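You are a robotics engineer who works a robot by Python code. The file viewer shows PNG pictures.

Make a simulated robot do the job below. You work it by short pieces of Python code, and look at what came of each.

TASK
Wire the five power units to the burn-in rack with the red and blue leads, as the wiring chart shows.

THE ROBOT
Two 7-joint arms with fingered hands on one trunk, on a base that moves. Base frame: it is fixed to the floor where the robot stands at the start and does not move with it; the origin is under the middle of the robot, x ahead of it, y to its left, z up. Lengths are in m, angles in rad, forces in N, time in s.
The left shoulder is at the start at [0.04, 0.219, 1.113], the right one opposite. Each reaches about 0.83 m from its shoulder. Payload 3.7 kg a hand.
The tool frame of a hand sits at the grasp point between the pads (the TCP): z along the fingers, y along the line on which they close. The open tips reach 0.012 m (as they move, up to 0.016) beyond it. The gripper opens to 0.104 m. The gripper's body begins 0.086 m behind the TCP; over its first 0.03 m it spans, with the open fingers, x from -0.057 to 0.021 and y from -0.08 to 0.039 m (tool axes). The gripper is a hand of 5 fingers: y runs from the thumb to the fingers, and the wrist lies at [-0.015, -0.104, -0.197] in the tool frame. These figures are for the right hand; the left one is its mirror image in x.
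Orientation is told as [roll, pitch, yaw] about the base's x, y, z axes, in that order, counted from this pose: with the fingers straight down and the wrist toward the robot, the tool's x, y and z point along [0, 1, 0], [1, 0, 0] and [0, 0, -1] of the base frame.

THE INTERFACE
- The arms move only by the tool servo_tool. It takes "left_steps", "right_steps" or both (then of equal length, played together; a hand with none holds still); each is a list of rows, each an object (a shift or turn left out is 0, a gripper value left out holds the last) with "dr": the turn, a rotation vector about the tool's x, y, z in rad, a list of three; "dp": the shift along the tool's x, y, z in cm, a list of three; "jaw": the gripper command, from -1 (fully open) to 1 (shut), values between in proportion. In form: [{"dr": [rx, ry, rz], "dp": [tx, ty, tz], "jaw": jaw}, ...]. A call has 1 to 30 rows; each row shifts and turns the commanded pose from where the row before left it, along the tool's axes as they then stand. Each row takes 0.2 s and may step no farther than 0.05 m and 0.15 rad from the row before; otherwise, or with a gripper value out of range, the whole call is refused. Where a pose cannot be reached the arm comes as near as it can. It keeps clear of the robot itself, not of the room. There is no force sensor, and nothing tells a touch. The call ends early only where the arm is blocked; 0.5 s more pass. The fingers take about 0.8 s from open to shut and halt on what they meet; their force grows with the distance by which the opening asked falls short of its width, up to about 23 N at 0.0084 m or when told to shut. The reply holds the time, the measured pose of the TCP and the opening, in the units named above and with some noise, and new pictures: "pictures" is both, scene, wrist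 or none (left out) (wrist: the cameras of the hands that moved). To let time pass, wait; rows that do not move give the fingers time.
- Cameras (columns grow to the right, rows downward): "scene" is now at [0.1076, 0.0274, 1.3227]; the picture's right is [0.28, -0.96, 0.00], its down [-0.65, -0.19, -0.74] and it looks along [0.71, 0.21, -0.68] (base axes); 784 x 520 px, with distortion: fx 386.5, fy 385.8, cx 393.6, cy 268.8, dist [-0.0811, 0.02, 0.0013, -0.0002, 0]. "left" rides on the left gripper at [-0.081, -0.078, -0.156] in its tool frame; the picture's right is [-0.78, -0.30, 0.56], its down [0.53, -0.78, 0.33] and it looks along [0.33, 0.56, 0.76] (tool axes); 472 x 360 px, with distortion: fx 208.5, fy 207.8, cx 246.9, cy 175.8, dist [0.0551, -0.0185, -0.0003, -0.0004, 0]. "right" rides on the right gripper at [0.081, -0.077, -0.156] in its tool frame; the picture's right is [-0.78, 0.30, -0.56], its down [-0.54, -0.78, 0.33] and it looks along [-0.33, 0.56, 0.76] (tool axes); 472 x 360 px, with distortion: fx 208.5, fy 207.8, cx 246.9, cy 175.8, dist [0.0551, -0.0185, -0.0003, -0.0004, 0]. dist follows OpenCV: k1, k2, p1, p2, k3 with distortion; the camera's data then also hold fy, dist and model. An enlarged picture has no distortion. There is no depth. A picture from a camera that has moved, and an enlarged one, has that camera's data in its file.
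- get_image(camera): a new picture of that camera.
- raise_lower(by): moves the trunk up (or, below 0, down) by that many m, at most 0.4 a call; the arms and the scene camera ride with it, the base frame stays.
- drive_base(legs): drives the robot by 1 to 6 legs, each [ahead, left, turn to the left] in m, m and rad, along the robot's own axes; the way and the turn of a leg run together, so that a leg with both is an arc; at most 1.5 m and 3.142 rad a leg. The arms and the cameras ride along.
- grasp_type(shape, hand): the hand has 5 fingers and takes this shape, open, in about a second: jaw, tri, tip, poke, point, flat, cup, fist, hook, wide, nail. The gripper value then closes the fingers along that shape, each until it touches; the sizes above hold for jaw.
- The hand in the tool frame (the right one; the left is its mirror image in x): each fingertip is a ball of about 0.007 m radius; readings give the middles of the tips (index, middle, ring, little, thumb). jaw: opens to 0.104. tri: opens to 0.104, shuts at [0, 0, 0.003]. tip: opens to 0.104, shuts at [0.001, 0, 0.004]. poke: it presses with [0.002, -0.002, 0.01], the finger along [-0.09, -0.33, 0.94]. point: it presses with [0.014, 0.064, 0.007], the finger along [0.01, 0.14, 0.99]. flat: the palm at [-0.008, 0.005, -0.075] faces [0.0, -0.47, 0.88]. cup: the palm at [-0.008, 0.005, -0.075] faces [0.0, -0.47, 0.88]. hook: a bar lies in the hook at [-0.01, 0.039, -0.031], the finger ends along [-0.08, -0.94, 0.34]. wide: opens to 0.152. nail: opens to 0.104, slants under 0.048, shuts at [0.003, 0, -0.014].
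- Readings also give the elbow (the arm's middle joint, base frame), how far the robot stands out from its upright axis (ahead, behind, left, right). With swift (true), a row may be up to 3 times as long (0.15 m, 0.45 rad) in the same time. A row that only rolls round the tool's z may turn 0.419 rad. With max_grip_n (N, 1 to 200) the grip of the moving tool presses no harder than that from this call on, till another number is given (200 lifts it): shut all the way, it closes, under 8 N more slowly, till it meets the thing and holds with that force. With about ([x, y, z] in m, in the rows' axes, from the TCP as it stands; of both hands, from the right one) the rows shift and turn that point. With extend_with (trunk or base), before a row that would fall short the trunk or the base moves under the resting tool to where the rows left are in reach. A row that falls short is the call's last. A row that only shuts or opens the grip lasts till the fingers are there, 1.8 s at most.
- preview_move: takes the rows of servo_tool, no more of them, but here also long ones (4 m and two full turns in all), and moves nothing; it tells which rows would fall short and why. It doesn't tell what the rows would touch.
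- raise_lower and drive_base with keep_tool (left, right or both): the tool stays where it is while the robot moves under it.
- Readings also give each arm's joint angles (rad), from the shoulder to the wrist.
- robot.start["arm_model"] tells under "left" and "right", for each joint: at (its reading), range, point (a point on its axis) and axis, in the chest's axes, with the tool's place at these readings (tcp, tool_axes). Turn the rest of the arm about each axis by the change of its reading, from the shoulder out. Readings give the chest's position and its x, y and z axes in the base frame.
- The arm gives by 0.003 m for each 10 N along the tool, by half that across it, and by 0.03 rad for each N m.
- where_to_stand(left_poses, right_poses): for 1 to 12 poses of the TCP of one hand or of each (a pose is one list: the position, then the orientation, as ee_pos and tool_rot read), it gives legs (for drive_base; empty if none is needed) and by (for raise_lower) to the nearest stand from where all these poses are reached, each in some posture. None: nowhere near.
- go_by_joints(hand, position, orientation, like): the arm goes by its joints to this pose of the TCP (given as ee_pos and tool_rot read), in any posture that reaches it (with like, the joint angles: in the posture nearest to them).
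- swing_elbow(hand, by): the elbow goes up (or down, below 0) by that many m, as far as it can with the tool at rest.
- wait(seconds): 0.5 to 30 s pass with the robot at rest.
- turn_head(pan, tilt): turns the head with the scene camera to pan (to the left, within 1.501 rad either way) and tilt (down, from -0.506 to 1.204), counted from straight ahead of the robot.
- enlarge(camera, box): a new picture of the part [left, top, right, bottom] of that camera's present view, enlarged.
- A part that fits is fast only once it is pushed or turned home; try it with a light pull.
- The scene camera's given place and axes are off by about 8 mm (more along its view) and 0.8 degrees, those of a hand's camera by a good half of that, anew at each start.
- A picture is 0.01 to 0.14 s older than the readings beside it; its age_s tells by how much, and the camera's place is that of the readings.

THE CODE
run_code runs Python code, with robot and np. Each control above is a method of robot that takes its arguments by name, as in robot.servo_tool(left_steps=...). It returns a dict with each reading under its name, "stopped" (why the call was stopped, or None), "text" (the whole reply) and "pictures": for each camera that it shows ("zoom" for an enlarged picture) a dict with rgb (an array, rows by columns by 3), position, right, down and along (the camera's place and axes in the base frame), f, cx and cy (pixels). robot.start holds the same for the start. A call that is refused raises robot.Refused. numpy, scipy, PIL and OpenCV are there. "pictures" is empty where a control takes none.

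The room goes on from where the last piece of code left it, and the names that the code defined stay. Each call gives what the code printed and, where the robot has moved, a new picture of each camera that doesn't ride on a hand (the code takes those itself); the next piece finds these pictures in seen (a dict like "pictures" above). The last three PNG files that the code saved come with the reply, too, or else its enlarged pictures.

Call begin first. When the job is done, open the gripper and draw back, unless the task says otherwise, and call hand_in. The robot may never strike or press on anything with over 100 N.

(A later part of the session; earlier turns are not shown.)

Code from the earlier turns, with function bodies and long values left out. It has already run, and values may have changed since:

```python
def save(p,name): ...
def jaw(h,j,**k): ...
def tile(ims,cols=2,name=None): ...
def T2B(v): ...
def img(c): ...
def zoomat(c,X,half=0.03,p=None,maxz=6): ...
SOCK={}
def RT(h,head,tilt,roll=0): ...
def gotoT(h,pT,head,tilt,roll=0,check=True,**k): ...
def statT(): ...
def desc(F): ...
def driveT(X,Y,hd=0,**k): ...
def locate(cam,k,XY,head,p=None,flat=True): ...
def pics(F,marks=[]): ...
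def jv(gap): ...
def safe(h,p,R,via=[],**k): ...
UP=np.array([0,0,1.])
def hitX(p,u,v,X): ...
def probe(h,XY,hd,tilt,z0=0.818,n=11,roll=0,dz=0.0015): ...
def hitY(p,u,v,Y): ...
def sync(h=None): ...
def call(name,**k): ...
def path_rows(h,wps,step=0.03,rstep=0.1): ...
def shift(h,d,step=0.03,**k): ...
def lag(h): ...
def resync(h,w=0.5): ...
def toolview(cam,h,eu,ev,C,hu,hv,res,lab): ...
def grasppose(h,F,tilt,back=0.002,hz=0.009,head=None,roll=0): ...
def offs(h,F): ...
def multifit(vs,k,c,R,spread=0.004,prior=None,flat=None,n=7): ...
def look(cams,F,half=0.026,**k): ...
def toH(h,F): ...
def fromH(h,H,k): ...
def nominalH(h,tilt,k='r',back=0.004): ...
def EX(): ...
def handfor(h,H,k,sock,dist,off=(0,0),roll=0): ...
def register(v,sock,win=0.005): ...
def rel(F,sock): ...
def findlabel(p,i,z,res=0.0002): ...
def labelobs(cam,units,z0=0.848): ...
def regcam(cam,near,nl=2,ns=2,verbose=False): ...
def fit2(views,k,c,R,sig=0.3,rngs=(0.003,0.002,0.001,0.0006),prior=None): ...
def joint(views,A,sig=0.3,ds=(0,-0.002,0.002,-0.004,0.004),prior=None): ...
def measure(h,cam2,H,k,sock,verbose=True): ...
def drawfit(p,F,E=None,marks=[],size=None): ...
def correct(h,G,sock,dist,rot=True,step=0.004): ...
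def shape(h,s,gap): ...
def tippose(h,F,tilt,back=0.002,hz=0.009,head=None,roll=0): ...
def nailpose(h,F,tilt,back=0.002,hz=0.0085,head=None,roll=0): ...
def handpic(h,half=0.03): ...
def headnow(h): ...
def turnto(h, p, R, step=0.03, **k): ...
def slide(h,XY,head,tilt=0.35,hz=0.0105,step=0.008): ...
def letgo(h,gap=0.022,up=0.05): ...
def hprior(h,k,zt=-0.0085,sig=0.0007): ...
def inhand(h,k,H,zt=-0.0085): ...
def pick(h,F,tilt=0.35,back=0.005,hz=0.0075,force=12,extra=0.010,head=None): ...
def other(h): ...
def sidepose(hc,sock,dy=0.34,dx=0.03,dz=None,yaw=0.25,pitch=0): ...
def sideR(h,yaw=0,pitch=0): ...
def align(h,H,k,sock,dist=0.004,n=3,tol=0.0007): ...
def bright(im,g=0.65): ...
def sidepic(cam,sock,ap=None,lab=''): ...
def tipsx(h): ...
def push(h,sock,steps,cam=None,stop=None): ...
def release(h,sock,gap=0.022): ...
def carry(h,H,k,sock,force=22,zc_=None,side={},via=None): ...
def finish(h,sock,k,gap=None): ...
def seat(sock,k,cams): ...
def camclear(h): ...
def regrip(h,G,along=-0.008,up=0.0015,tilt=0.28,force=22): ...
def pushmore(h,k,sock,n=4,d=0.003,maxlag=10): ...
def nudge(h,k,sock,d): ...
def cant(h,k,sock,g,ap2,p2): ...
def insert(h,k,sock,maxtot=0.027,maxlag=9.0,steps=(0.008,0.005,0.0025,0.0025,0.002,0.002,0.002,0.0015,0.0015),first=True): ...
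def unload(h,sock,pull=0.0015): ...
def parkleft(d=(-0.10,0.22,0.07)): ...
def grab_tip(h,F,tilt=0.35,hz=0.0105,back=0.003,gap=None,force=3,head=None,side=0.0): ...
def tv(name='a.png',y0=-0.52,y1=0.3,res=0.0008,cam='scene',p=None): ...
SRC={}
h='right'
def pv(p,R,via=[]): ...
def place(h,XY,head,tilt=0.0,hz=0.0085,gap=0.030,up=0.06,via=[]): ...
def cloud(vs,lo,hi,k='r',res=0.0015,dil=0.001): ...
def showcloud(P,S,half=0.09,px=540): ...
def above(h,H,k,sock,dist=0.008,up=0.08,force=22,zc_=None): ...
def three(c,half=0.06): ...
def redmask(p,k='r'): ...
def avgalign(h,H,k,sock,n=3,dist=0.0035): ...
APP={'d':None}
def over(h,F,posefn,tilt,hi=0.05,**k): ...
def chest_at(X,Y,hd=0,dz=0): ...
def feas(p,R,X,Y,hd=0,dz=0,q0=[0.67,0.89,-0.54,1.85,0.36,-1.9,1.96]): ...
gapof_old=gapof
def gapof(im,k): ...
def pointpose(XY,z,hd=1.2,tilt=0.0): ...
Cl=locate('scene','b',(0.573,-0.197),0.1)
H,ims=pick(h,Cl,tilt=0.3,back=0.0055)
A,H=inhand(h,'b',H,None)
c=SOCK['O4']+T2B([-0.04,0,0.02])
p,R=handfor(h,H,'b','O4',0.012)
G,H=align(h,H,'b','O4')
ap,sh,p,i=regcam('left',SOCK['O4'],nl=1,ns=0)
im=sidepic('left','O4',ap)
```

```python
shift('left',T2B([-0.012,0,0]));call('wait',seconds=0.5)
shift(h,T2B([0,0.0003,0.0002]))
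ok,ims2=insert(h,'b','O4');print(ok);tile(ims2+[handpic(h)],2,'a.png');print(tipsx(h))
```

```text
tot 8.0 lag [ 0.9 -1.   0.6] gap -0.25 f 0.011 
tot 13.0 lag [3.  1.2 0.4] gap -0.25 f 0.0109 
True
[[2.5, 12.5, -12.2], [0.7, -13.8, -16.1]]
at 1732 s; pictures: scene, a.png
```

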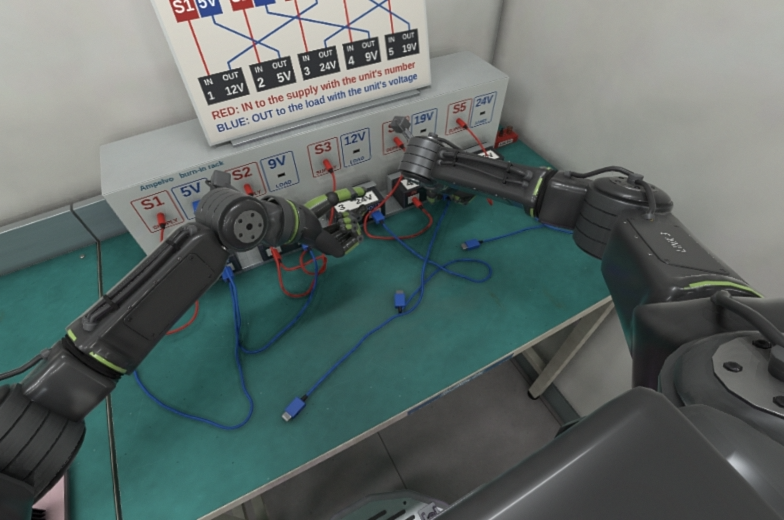

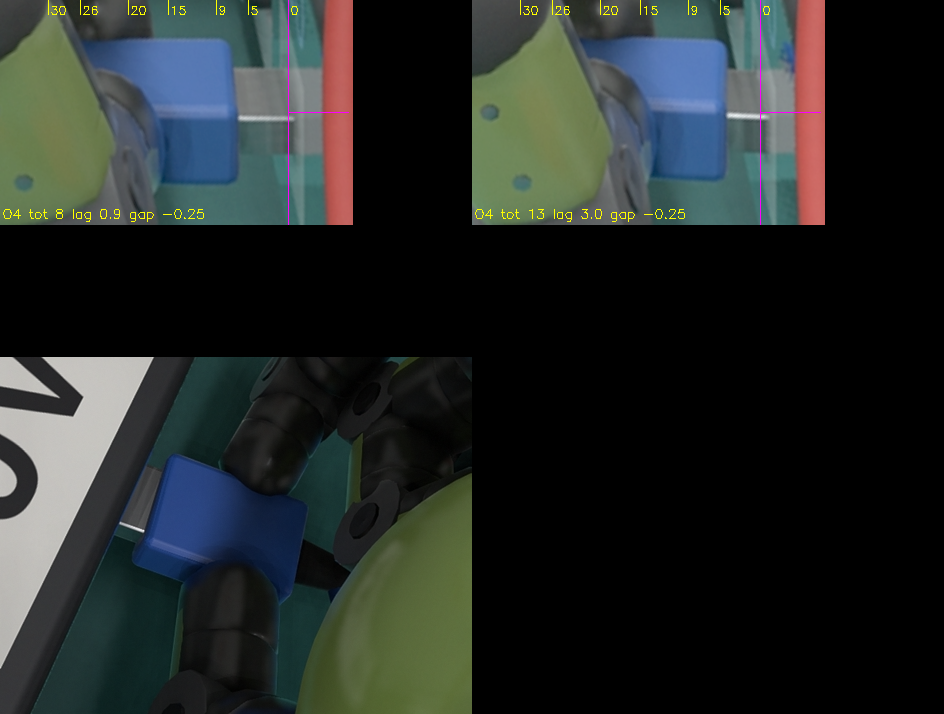

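```python
gapof=gapof_old
ok,ims2=insert(h,'b','O4',steps=(0.0025,0.0025,0.002,0.002,0.002,0.0015),first=False,maxtot=0.013);print(ok);tile(ims2+[handpic(h)],2,'a.png');print(tipsx(h))
```

```text
tot 2.5 lag [ 2.5  0.6 -0.4] gap 3.625 f 0.0109 yaw 0.134 pitch 0.019 inl [55, 80]
tot 5.0 lag [4.4 3.1 0.8] gap 2.875 f 0.0109 yaw 0.139 pitch 0.006 inl [54, 80]
tot 7.0 lag [5.9 3.8 0.1] gap 2.25 f 0.0109 yaw 0.125 pitch -0.007 inl [54, 77]
tot 9.0 lag [5.7 4.8 0.3] gap -0.5 f 0.0109 
tot 11.0 lag [ 7.5  5.1 -0.9] gap -0.5 f 0.0109 
True
[[2.5, 12.5, -12.2], [0.3, -13.1, -16.1]]
at 1738 s; pictures: scene, a.png
```

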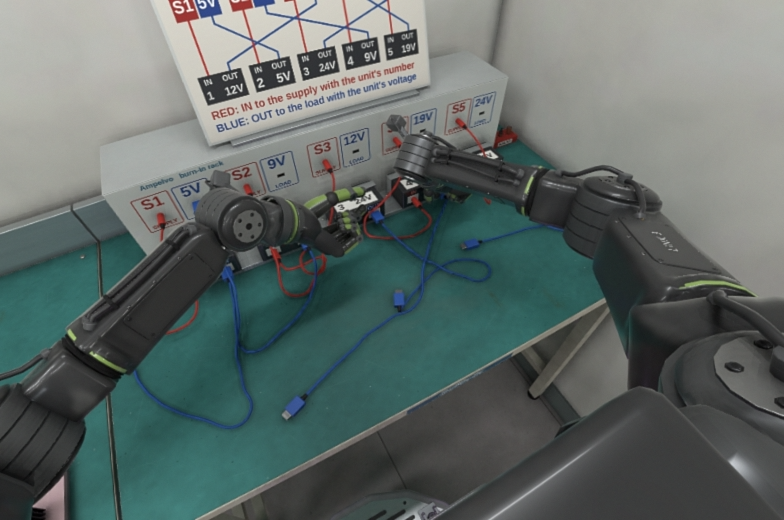

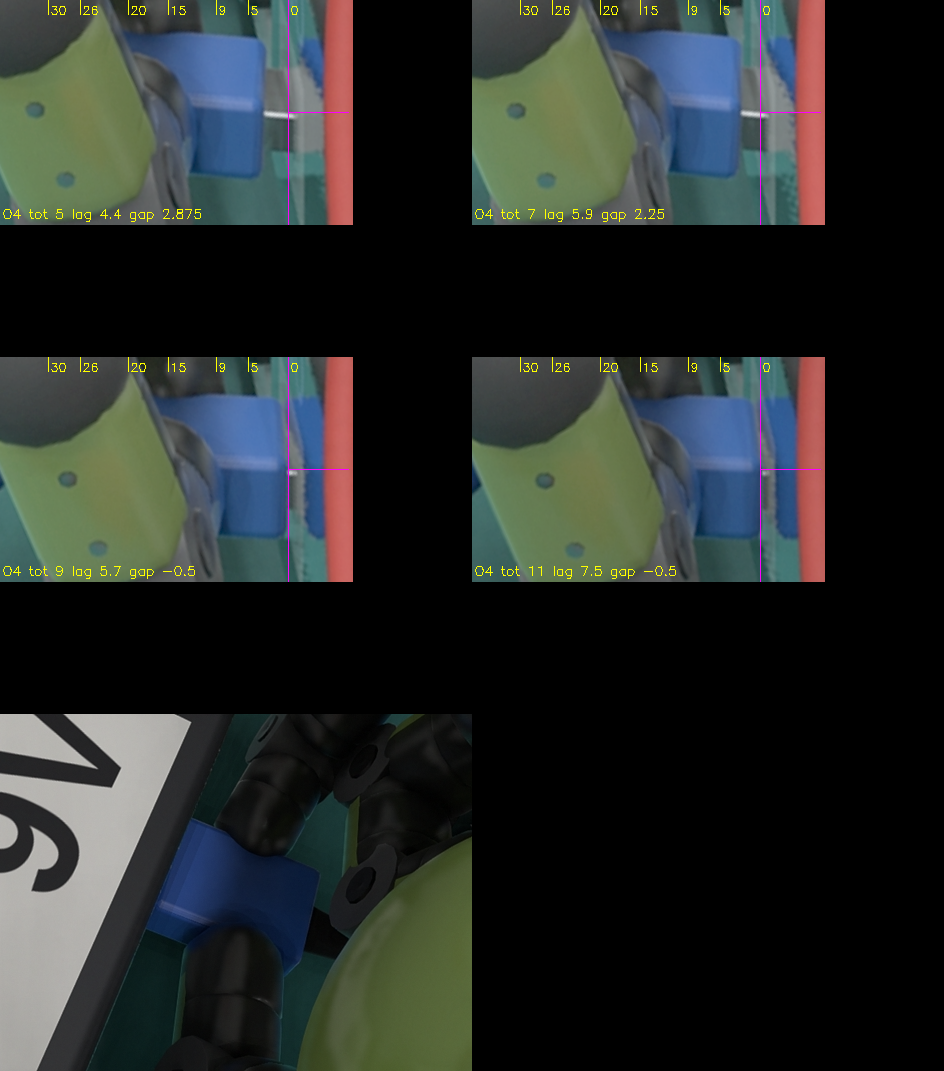

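```python
shift(h,T2B([0,-0.002,0]));call('wait',seconds=0.5)
ims=finish(h,'O4','b',gap=0.024)
c=SOCK['O4']+T2B([-0.04,0,0.03])
tile(ims+three(c,0.09)[1:],2,'a.png')
```

```text
pull [-1.9  0.6 -0.8]
open 0.0254
O4 front gap mm 0.19 tip-sock [8.8 1.  0.4] yaw 0.004 pitch -0.058 roll 0.013 inl [126, 132]
at 1746 s; pictures: scene, a.png
```

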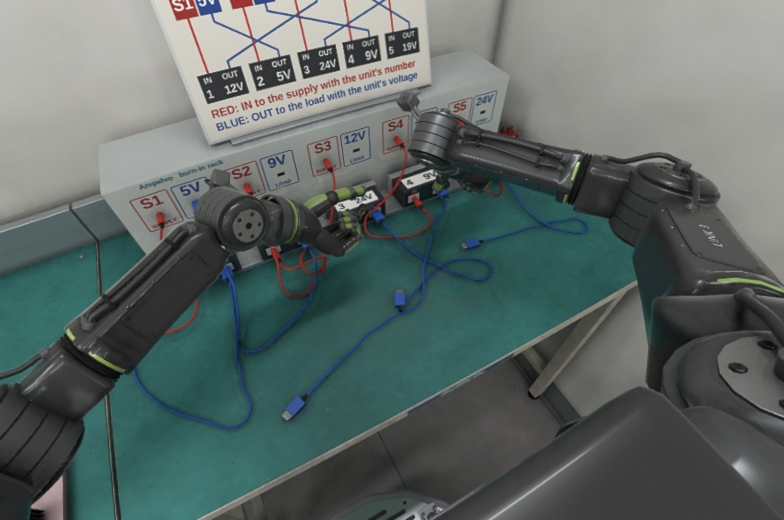

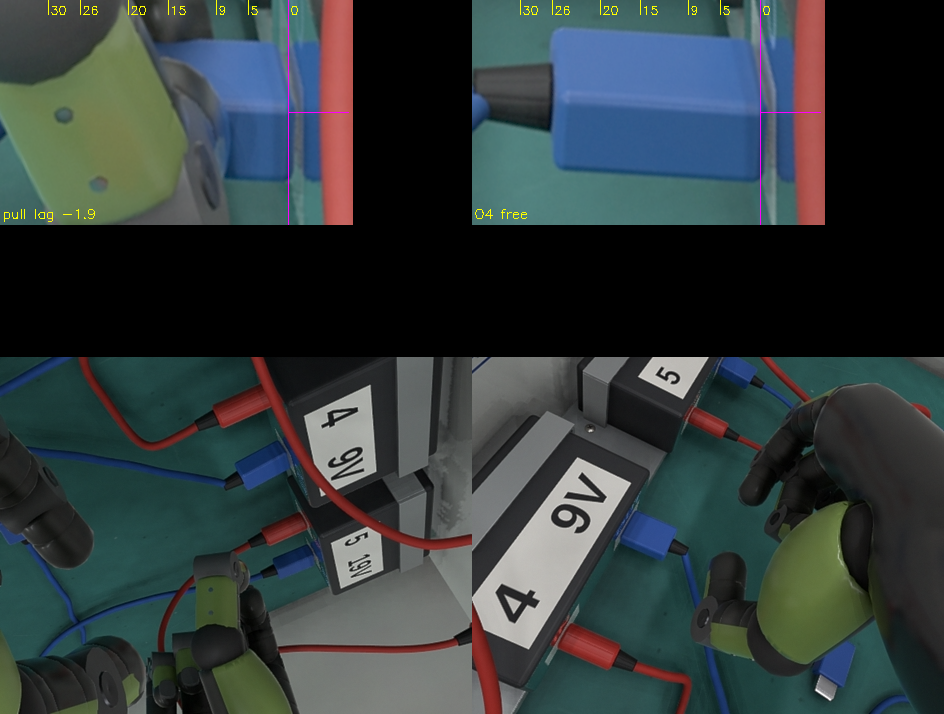

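```python
parkleft((-0.12,0.24,0.1))
shift(h,T2B([-0.02,0.05,0.0]),step=0.012);shift(h,T2B([-0.05,0.05,0.02]),step=0.015);a=img('right')
shift(h,T2B([-0.04,0.0,0.08]));gotoT(h,[0.70,-0.30,1.03],0.8,0.3);call('wait',seconds=0.5)
tv('a.png',-0.48,0.35,0.0007);save(a,'b.png')
```

```text
!! goto err left [ 0.0016  0.0009 -0.0024] [-0.0004  0.0007 -0.0023]
at 1756 s; pictures: scene, a.png, b.png
```

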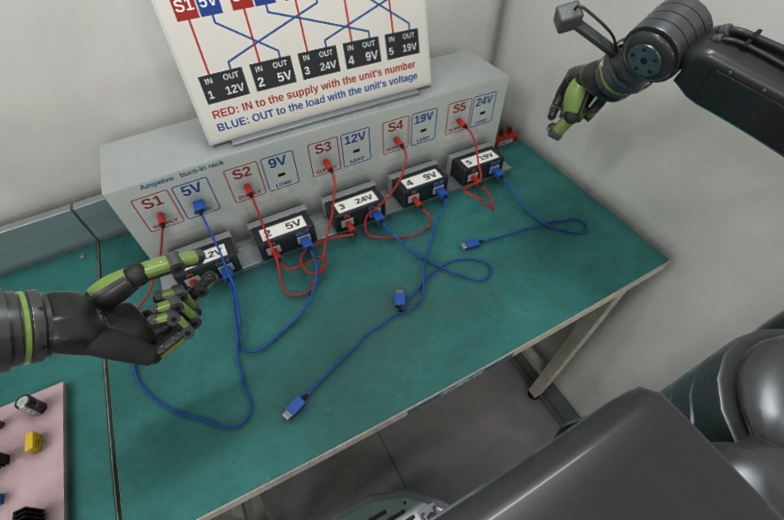

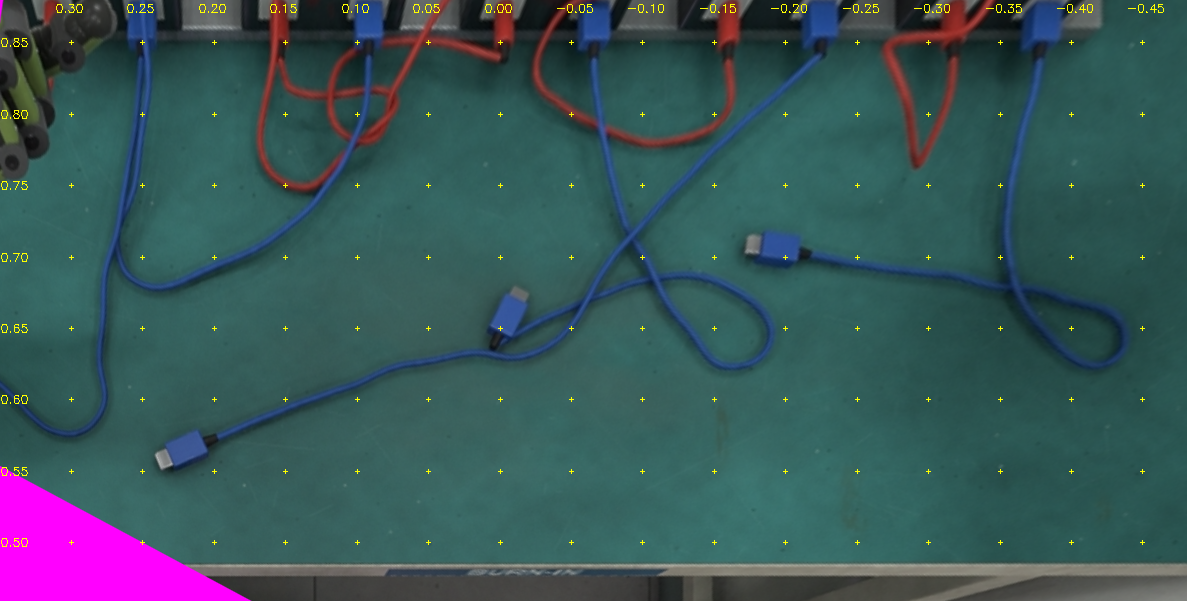

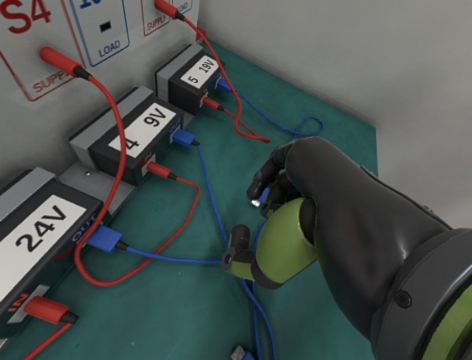

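```python
B1=locate('scene','b',(0.704,-0.194),1.47);print(desc(B1))
APP['d']=(-0.07,0.02)
H,ims=pick(h,B1,tilt=0.36,back=0.0055)
tile(ims+[img('right'),zoomat('left',B1['c']+UP*0.05,0.1)],2,'a.png');statT()
```

```text
c [ 0.7042 -0.1927  0.8044] head 1.425 pitch(up) 0.004 roll 0.009 inl [129] rms [0.072]
pick lag [-0.  -0.2 -1.3] gap 0.0124 0.0122
c [ 0.7014 -0.1924  0.8267] head 1.410 pitch(up) -0.005 roll 0.080 inl [89] rms [0.06] plug in tool [ 5.3 -1.9 -8. ] axis [0.934 0.007 0.357]; tips along/side/up [[-4.1, 14.9, 4.0], [-4.9, -13.3, 5.3]] gap 0.0121
left [0.6465 0.2444 1.0521] head -0.349 tilt 1.567 roll -1.568 gap 0.0199 q [ 1.    0.92 -0.95  2.22  1.52 -0.97  2.97] elb [0.45 0.69 1.07]
right [ 0.7029 -0.1947  0.8174] head 1.417 tilt 0.361 roll 0.001 gap 0.0121 q [ 1.29  1.43 -1.83  1.66  1.49 -0.31  0.52] elb [ 0.34 -0.31  1.15]
base [0.2363 0.2237] 0.0 out [0.522, 0.339, 0.533, 0.59] chest z 1.169 t 1770.4
at 1770 s; pictures: scene, a.png
```

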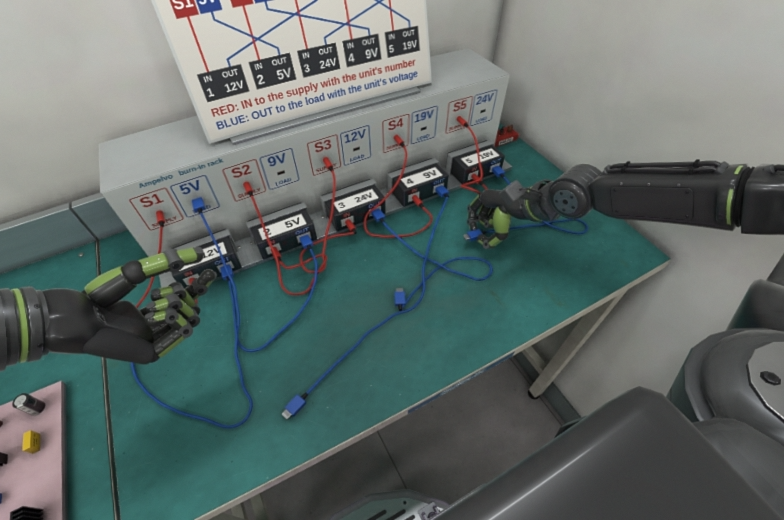

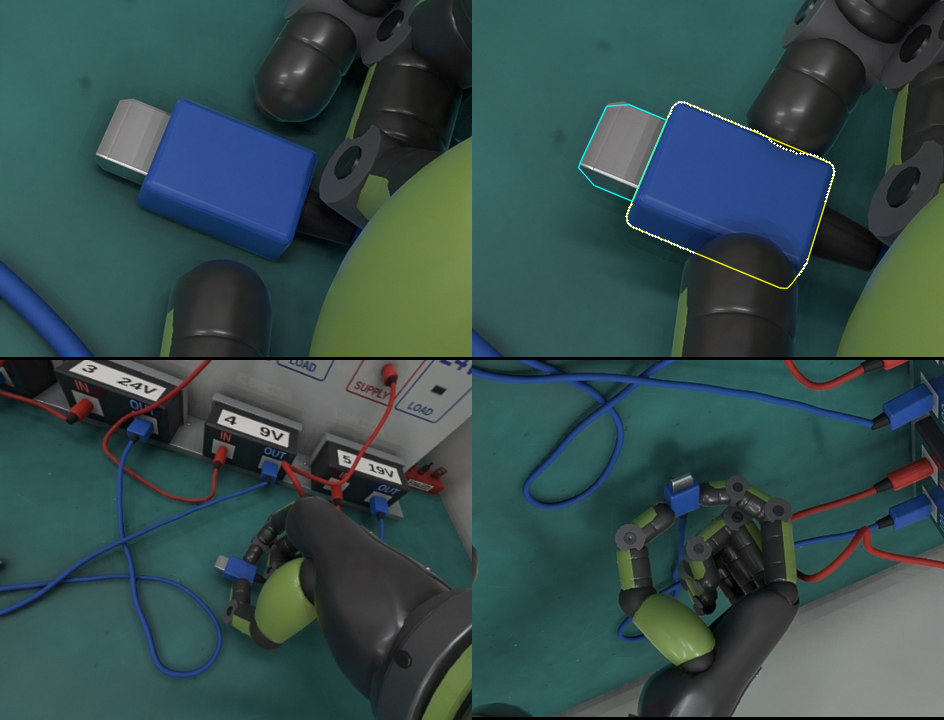

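```python
jaw(h,1,max_grip_n=20)
shift(h,T2B([-0.06,0.02,0.02]),step=0.015);shift(h,UP*0.09,step=0.02)
safe(h,T2B([0.69,-0.17,0.945]),RT(h,0.5,0.36),step=0.02)
driveT(0.25,0.18)
H=carry(h,H,'b','L4',zc_=0.94,force=22,side=dict(dz=0.15,dx=0.04))
G,H=align(h,H,'b','L4');print(camclear(h));statT()
ap,sh,p,i=regcam('left',SOCK['L4'],nl=1,ns=0);im=sidepic('left','L4',ap);print(gapof(im,'b'))
tile(pics(G,[SOCK['L4']])+[im],3,'a.png')
```

```text
tip-sock [-37.5  -0.2   1.2] yaw 0.004 pitch 0.061 roll -0.014 inl [85] plug in tool [ 7.6 -0.3 -6.5] axis [0.954 0.005 0.3  ]; tips along/side/up [[-6.6, 12.9, 4.4], [-7.2, -14.9, 6.4]] gap 0.0112
!! goto err left [ 0.001  -0.0035 -0.0038] [-0.0001  0.0008  0.0007]
right ['lab4:2', 'lab5:2'] shift [-0.8 -0.7  0.5] res 0.09 | left ['lab4:4', 'lab5:3'] shift [ 0.  -0.9  0.7] res 0.13
   tip-sock [-13.2   0.6   0.1] yaw 0.079 pitch -0.026 roll -0.027 inl [84, 74] off [-0.12 -0.42] H [ 7.  -0.2 -5.8] [ 0.945 -0.07   0.32 ]
right ['lab4:2', 'lab5:1'] shift [-0.  0. -0.] res 0.07 | left ['lab4:4', 'lab5:2'] shift [ 0.  -0.8  0.8] res 0.13
   tip-sock [-3.7 -0.9 -0.1] yaw -0.068 pitch 0.015 roll 0.003 inl [82, 54] off [ 0.22 -0.08] H [ 7.4  0.7 -7.6] [ 0.951 -0.007  0.31 ]
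right ['lab4:2', 'lab5:1'] shift [ 0.3  0.  -0.1] res 0.01 | left ['lab4:4', 'lab5:3'] shift [ 0.  -0.9  0.7] res 0.12
   tip-sock [-4.5  2.   0.3] yaw -0.004 pitch -0.003 roll 0.010 inl [79, 65] off [0.37 0.33] H [ 6.4 -1.2 -6.9] [ 0.95  -0.001  0.311]
right ['lab4:2', 'lab5:1'] shift [ 0.8  0.  -0.1] res 0.04 | left ['lab4:4', 'lab5:3'] shift [ 0.  -0.9  0.8] res 0.12
   tip-sock [-3.9 -0.1 -1. ] yaw 0.009 pitch -0.004 roll 0.004 inl [81, 65] off [0.67 0.45] H [ 6.6 -0.4 -7.9] [ 0.95  -0.014  0.311]
41.5
left [ 0.8454 -0.0347  1.0023] head -0.344 tilt 1.568 roll -1.569 gap 0.0199 q [ 1.2  -0.02 -1.1   1.04  1.41 -0.91  2.63] elb [0.59 0.37 1.06]
right [ 0.8951 -0.2074  0.918 ] head -0.005 tilt 0.313 roll -0.038 gap 0.0108 q [ 1.41  0.65 -1.52  1.15  0.73 -1.59  2.21] elb [ 0.55 -0.21  1.13]
base [0.2502 0.179 ] 0.004 out [0.655, 0.337, 0.279, 0.462] chest z 1.1706 t 1790.8
11.75
at 1791 s; pictures: scene, a.png
```

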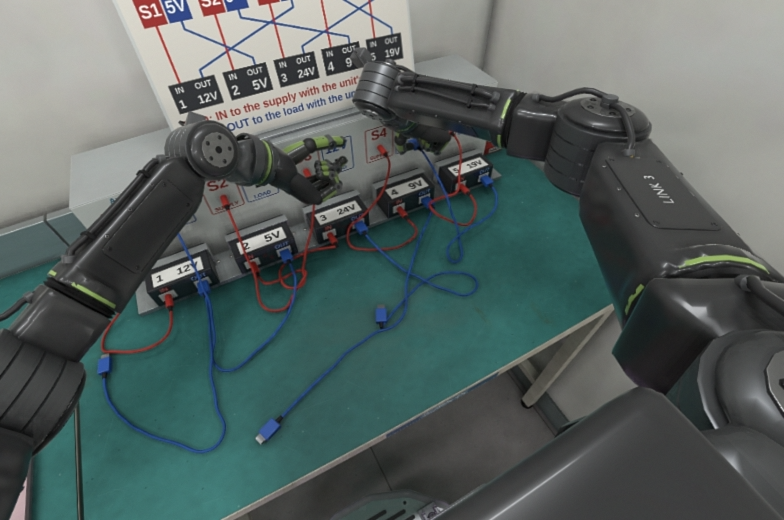

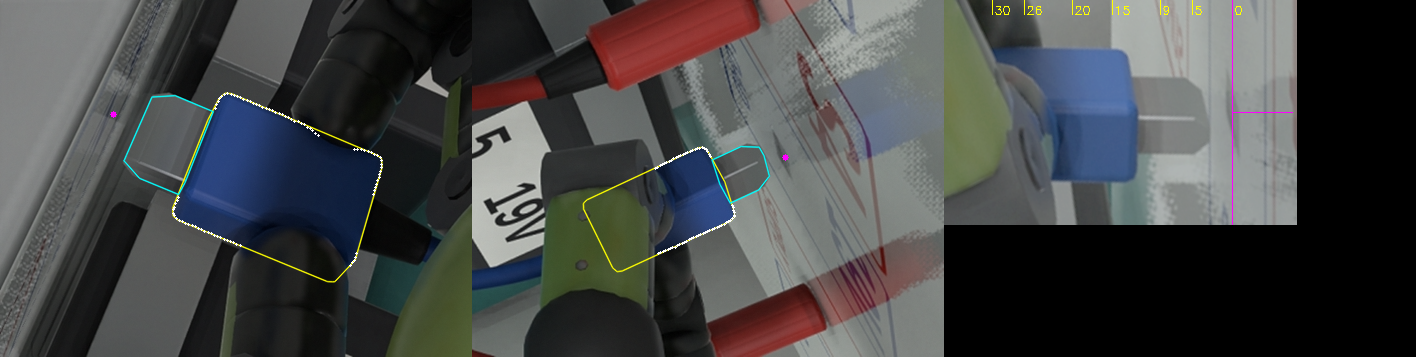

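```python
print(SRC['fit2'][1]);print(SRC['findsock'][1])
def meas3(sock,k,G):
    near=SOCK[sock]-EX()*0.015;vs=[]
    for cam in['scene','left']:
        ap,sh,p,i=regcam(cam,near);print(i);vs.append(ap(zoomat(cam,near,0.026,p,maxz=10)))
    G2=fit2(vs,k,G['c'],G['R'],rngs=(0.003,0.002,0.001,0.0006));print(rel(G2,sock));return G2
G2=meas3('L4','b',G)
ims=pics(G2,[SOCK['L4']]);tile(ims,2,'a.png')
```

```text
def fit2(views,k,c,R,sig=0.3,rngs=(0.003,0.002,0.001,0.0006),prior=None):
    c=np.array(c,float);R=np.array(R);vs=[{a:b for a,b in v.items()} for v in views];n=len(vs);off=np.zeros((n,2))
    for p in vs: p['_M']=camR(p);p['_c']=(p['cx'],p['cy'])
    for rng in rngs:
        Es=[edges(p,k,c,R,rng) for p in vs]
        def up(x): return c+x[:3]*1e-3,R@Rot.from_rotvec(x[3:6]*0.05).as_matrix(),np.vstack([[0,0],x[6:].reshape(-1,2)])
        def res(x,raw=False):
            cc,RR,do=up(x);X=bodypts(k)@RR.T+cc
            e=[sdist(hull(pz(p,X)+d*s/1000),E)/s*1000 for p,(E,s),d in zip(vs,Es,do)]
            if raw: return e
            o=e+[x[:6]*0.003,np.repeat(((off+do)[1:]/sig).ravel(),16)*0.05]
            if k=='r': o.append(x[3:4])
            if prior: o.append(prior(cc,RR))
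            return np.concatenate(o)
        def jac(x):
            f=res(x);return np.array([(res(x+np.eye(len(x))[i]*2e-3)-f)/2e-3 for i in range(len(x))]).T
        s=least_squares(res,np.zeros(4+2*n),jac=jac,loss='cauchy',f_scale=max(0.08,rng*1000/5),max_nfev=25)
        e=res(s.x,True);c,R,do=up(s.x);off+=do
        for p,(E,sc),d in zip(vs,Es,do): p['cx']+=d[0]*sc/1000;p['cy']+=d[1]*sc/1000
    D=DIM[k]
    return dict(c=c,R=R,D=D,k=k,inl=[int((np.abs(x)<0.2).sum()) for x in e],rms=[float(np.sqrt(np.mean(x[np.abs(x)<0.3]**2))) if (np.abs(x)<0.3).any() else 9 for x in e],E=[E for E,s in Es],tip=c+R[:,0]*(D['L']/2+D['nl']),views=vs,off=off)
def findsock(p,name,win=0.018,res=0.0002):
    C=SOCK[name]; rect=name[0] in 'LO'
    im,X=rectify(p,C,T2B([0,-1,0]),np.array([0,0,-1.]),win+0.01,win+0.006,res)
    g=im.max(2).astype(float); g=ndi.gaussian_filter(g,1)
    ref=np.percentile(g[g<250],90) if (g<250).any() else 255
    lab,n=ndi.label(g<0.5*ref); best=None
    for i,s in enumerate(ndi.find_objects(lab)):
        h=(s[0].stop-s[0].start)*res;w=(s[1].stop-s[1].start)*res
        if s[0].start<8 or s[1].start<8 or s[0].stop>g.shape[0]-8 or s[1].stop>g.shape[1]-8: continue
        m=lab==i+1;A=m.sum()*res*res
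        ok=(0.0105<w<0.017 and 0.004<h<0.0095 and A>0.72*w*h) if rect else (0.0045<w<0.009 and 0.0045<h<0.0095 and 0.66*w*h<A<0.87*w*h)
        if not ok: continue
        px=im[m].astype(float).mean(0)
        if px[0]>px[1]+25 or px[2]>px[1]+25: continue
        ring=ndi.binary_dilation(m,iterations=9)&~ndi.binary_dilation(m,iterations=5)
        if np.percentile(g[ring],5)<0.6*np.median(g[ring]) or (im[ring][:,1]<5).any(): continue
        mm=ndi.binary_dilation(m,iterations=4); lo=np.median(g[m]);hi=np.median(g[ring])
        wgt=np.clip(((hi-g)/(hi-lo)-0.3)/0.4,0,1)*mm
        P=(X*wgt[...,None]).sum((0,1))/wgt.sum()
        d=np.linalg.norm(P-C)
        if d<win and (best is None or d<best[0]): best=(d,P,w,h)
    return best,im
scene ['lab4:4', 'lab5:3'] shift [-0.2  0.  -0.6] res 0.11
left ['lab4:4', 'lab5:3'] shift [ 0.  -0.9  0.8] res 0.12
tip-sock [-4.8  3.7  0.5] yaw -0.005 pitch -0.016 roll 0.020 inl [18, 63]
at 1791 s; pictures: a.png
```

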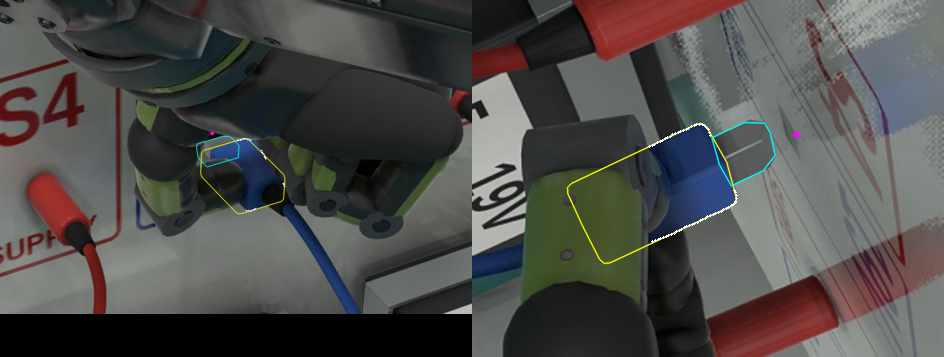

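```python
shift(h,T2B([-0.0005,0.0005,0.0005]))
ok,ims2=insert(h,'b','L4');print(ok);tile(ims2+[handpic(h)],2,'a.png');print(tipsx(h))
```

```text
tot 8.0 lag [1.6 0.3 0.2] gap 5.5 f 0.0103 yaw 0.004 pitch -0.034 inl [60, 83]
tot 13.0 lag [ 2.4  0.  -0.6] gap 4.125 f 0.01 yaw 0.056 pitch 0.015 inl [58, 73]
tot 15.5 lag [ 4.6  1.9 -1.1] gap 3.875 f 0.01 yaw 0.069 pitch -0.030 inl [53, 75]
tot 18.0 lag [4.1 3.7 0.2] gap -0.5 f 0.0102 
tot 20.0 lag [4.9 3.  0.5] gap -0.5 f 0.0103 
True
[[3.5, 12.5, -13.0], [2.1, -14.0, -16.5]]
at 1801 s; pictures: scene, a.png
```

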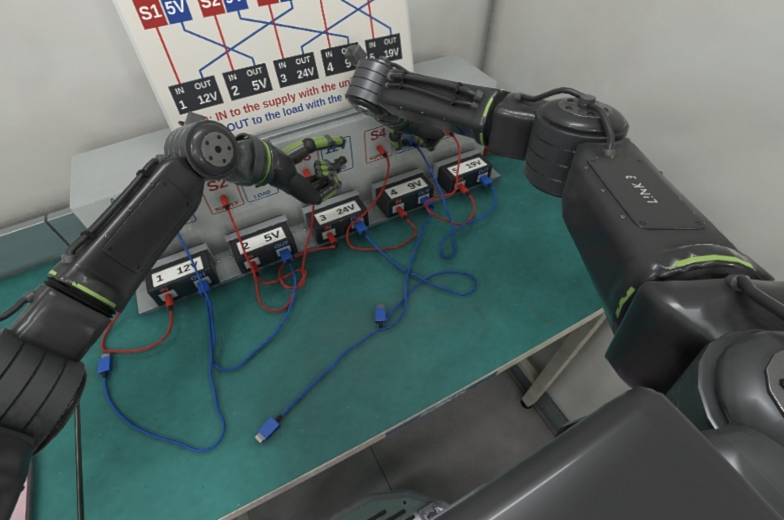

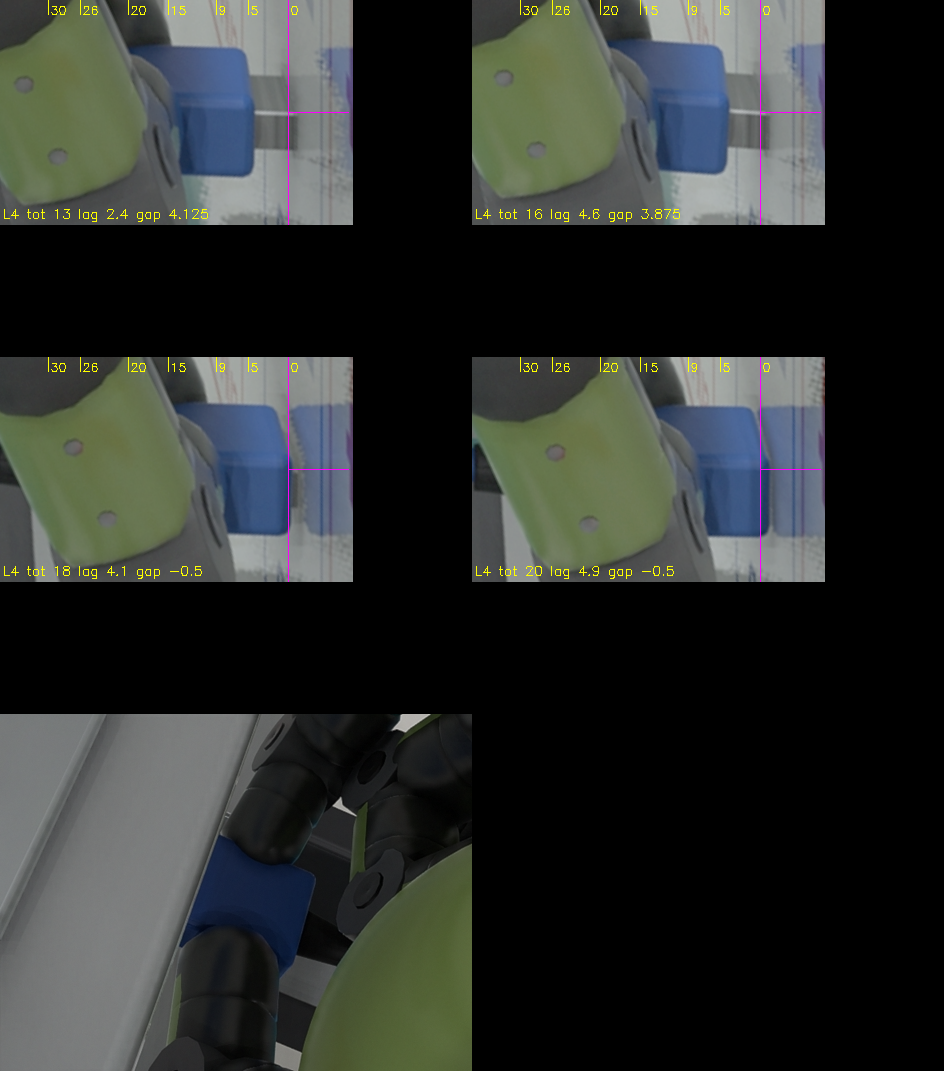

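```python
shift(h,T2B([0,-0.001,0]))
ims=finish(h,'L4','b',gap=0.024);tile(ims,2,'b.png')
parkleft((-0.18,0.26,0.05))
shift(h,T2B([-0.04,0,0.03]));gotoT(h,[0.72,-0.26,1.03],0.6,0.3)
driveT(0.245,0.48);call('wait',seconds=0.5)
tv('a.png',-0.45,0.5,0.0008)
```

```text
pull [-1.3 -0.7  0.9]
open 0.0243
L4 front gap mm 0.07 tip-sock [8.9 0.4 0.2] yaw -0.027 pitch -0.001 roll 0.037 inl [125, 135]
!! goto err left [-0.0004 -0.0028 -0.0013] [ 0.0011  0.0004 -0.0013]
at 1817 s; pictures: scene, b.png, a.png
```

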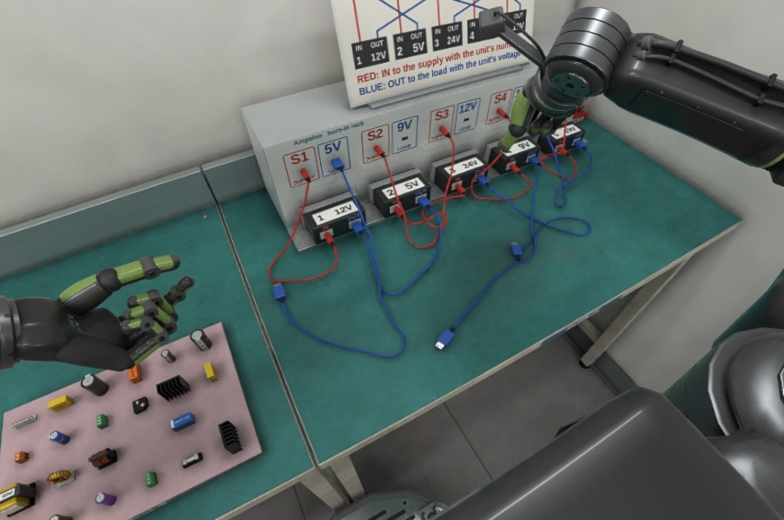

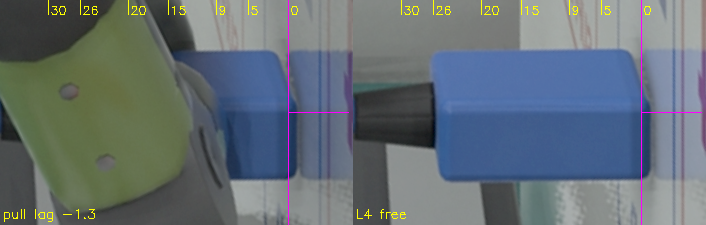

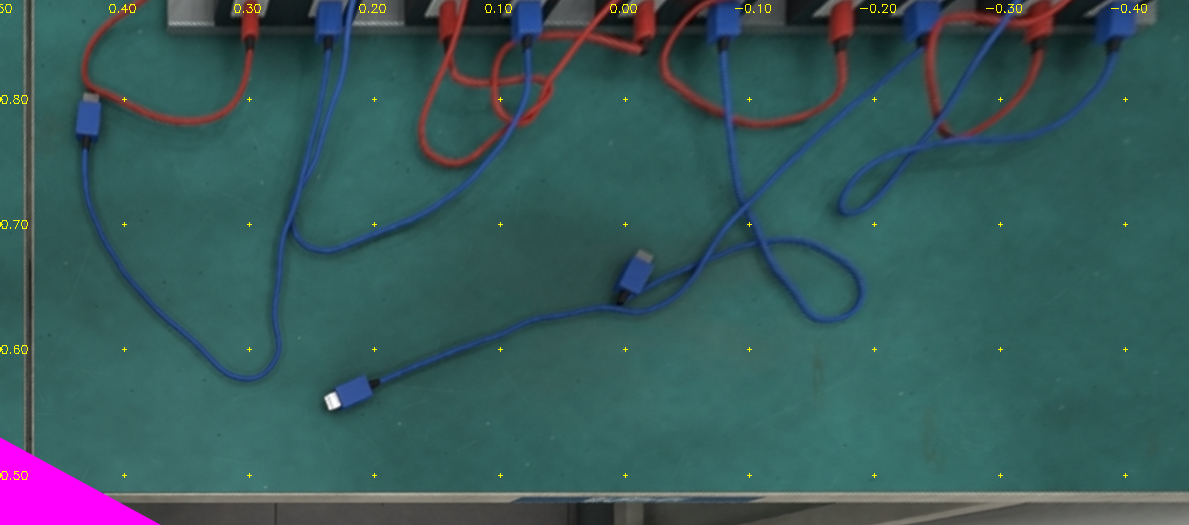

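```python
Cr=locate('scene','b',(0.565,0.217),2.0);print(desc(Cr))
H,ims=pick(h,Cr,tilt=0.37,back=0.0055)
if H is not None:
    jaw(h,1,max_grip_n=20);shift(h,UP*0.06,step=0.015)
    safe(h,T2B([0.64,0.20,0.97]),RT(h,1.4,0.36),step=0.02)
    safe(h,T2B([0.74,0.14,1.0]),RT(h,0.6,0.36),step=0.02)
tile(ims,2,'a.png');statT()
```

```text
c [0.5645 0.2191 0.8045] head 1.972 pitch(up) -0.003 roll 0.006 inl [132] rms [0.049]
!! goto err right [0.002  0.0021 0.0012] [-0.0011  0.0017 -0.0019]
pick lag [-2.6  1.1 -0.8] gap 0.0148 0.0132
c [0.5623 0.2177 0.8261] head 2.019 pitch(up) 0.019 roll 0.052 inl [88] rms [0.054] plug in tool [ 5.9 -0.8 -8.1] axis [ 0.939 -0.047  0.341]; tips along/side/up [[-3.5, 13.3, 4.4], [-4.1, -14.8, 5.6]] gap 0.0117
left [0.6641 0.5218 1.0507] head -3.036 tilt -1.572 roll -1.571 gap 0.0199 q [ 0.95  0.98 -0.9   2.2   1.61 -0.97  2.86] elb [0.45 0.95 1.07]
right [0.74   0.1397 0.9992] head 0.600 tilt 0.358 roll -0.002 gap 0.0116 q [ 1.3   1.21 -1.23  2.12  0.81 -1.56  1.94] elb [ 0.41 -0.03  1.14]
base [0.2464 0.4778] -0.002 out [0.526, 0.336, 0.547, 0.58] chest z 1.1745 t 1834.1
at 1834 s; pictures: scene, a.png
```

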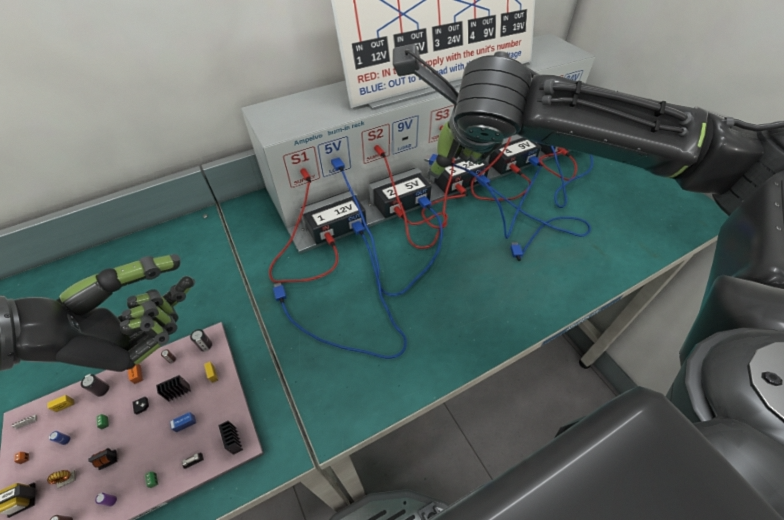

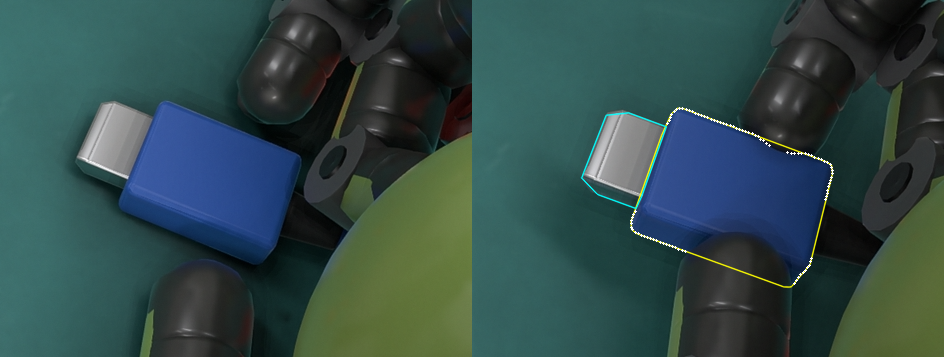

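```python
H=carry(h,H,'b','L2',zc_=0.955,force=22,side=dict(dz=0.16,dx=0.04))
G,H=align(h,H,'b','L2');print(camclear(h));statT()
ap,sh,p,i=regcam('left',SOCK['L2'],nl=1,ns=0);im=sidepic('left','L2',ap);print(gapof(im,'b'))
tile(pics(G,[SOCK['L2']])+[im],3,'a.png')
```

```text
tip-sock [-40.4  -0.1  -0.9] yaw 0.023 pitch 0.017 roll 0.027 inl [84] plug in tool [ 5.6 -0.8 -7.9] axis [ 0.945 -0.071  0.319]; tips along/side/up [[-4.0, 13.4, 4.8], [-2.7, -13.9, 6.0]] gap 0.0116
right ['lab2:2', 'lab3:2'] shift [ 0.5 -0.8  0.3] res 0.13 | left ['lab2:4', 'lab3:2'] shift [ 0.8 -0.7  1.1] res 0.06
   tip-sock [-11.9  -3.2  -2.3] yaw 0.011 pitch 0.019 roll -0.072 inl [83, 60] off [-0.23 -1.27] H [ 5.2  1.2 -6.6] [ 0.949 -0.083  0.304]
!! goto err right [-0.0021  0.0018  0.0014] [-0.003   0.0054  0.0014]
right ['lab2:2', 'lab3:1'] shift [ 0.8 -0.  -0.3] res 0.08 | left ['lab2:4', 'lab3:3'] shift [ 0.8 -0.7  1. ] res 0.06
   tip-sock [-3.   4.   0.4] yaw -0.009 pitch -0.013 roll 0.008 inl [82, 49] off [0.13 0.37] H [ 4.2 -3.8 -8. ] [ 0.945 -0.071  0.319]
right ['lab2:2', 'lab3:1'] shift [-0.8  0.   0.1] res 0.05 | left ['lab2:4', 'lab3:3'] shift [ 0.8 -0.7  1. ] res 0.06
   tip-sock [-3.7 -1.9  0.2] yaw -0.077 pitch 0.015 roll 0.001 inl [80, 49] off [0.06 0.37] H [ 8.  -1.2 -5.9] [0.954 0.008 0.301]
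right ['lab2:2', 'lab3:1'] shift [ 0.1 -0.  -0.3] res 0.10 | left ['lab2:4', 'lab3:3'] shift [ 0.8 -0.8  1. ] res 0.10
   tip-sock [-4.1 -0.5  0.2] yaw 0.049 pitch -0.009 roll -0.036 inl [83, 59] off [ 0.11 -0.53] H [ 5.9  0.2 -7.7] [ 0.949 -0.046  0.311]
41.1
left [0.8472 0.2622 1.0087] head 0.540 tilt -1.568 roll -1.570 gap 0.0199 q [ 1.2  -0.03 -1.08  1.02  1.4  -0.93  2.62] elb [0.59 0.67 1.07]
right [0.8962 0.0928 0.92  ] head 0.003 tilt 0.309 roll -0.025 gap 0.0118 q [ 1.31  0.61 -1.32  1.11  0.61 -1.62  2.12] elb [0.55 0.09 1.11]
base [0.2463 0.4777] -0.002 out [0.662, 0.335, 0.279, 0.459] chest z 1.1745 t 1847.6
12.375
at 1848 s; pictures: scene, a.png
```

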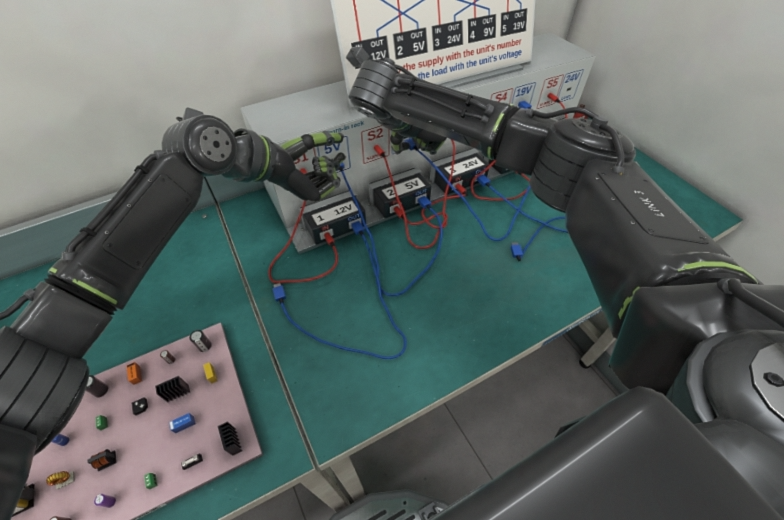

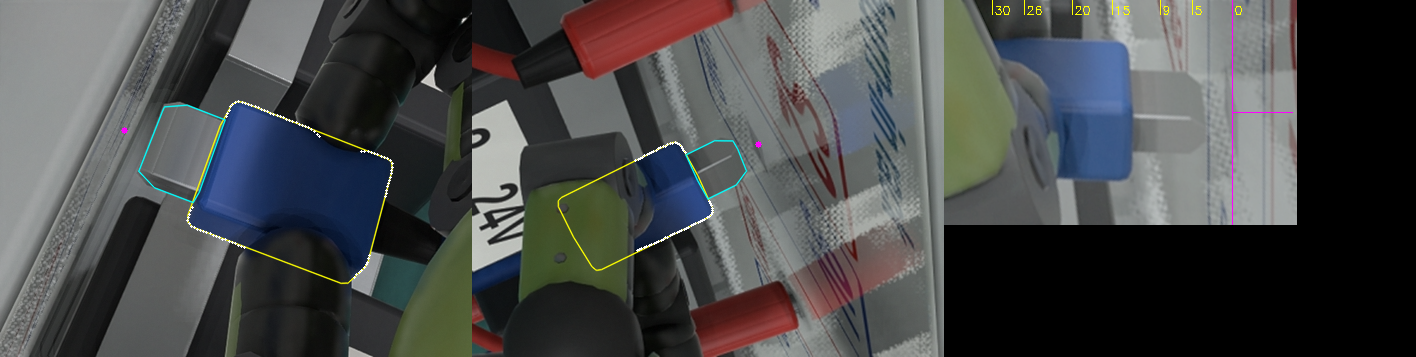

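```python
shift(h,T2B([0,0.0005,0.0]))
ok,ims2=insert(h,'b','L2');print(ok);tile(ims2+[handpic(h)],2,'a.png');print(tipsx(h))
```

```text
tot 8.0 lag [ 2.1  2.1 -1.5] gap 7.875 f 0.0113 
tot 13.0 lag [ 4.3  1.1 -1.5] gap 7.375 f 0.0113 
False
[[5.4, 13.2, -13.2], [-0.1, -14.0, -16.0]]
at 1851 s; pictures: scene, a.png
```

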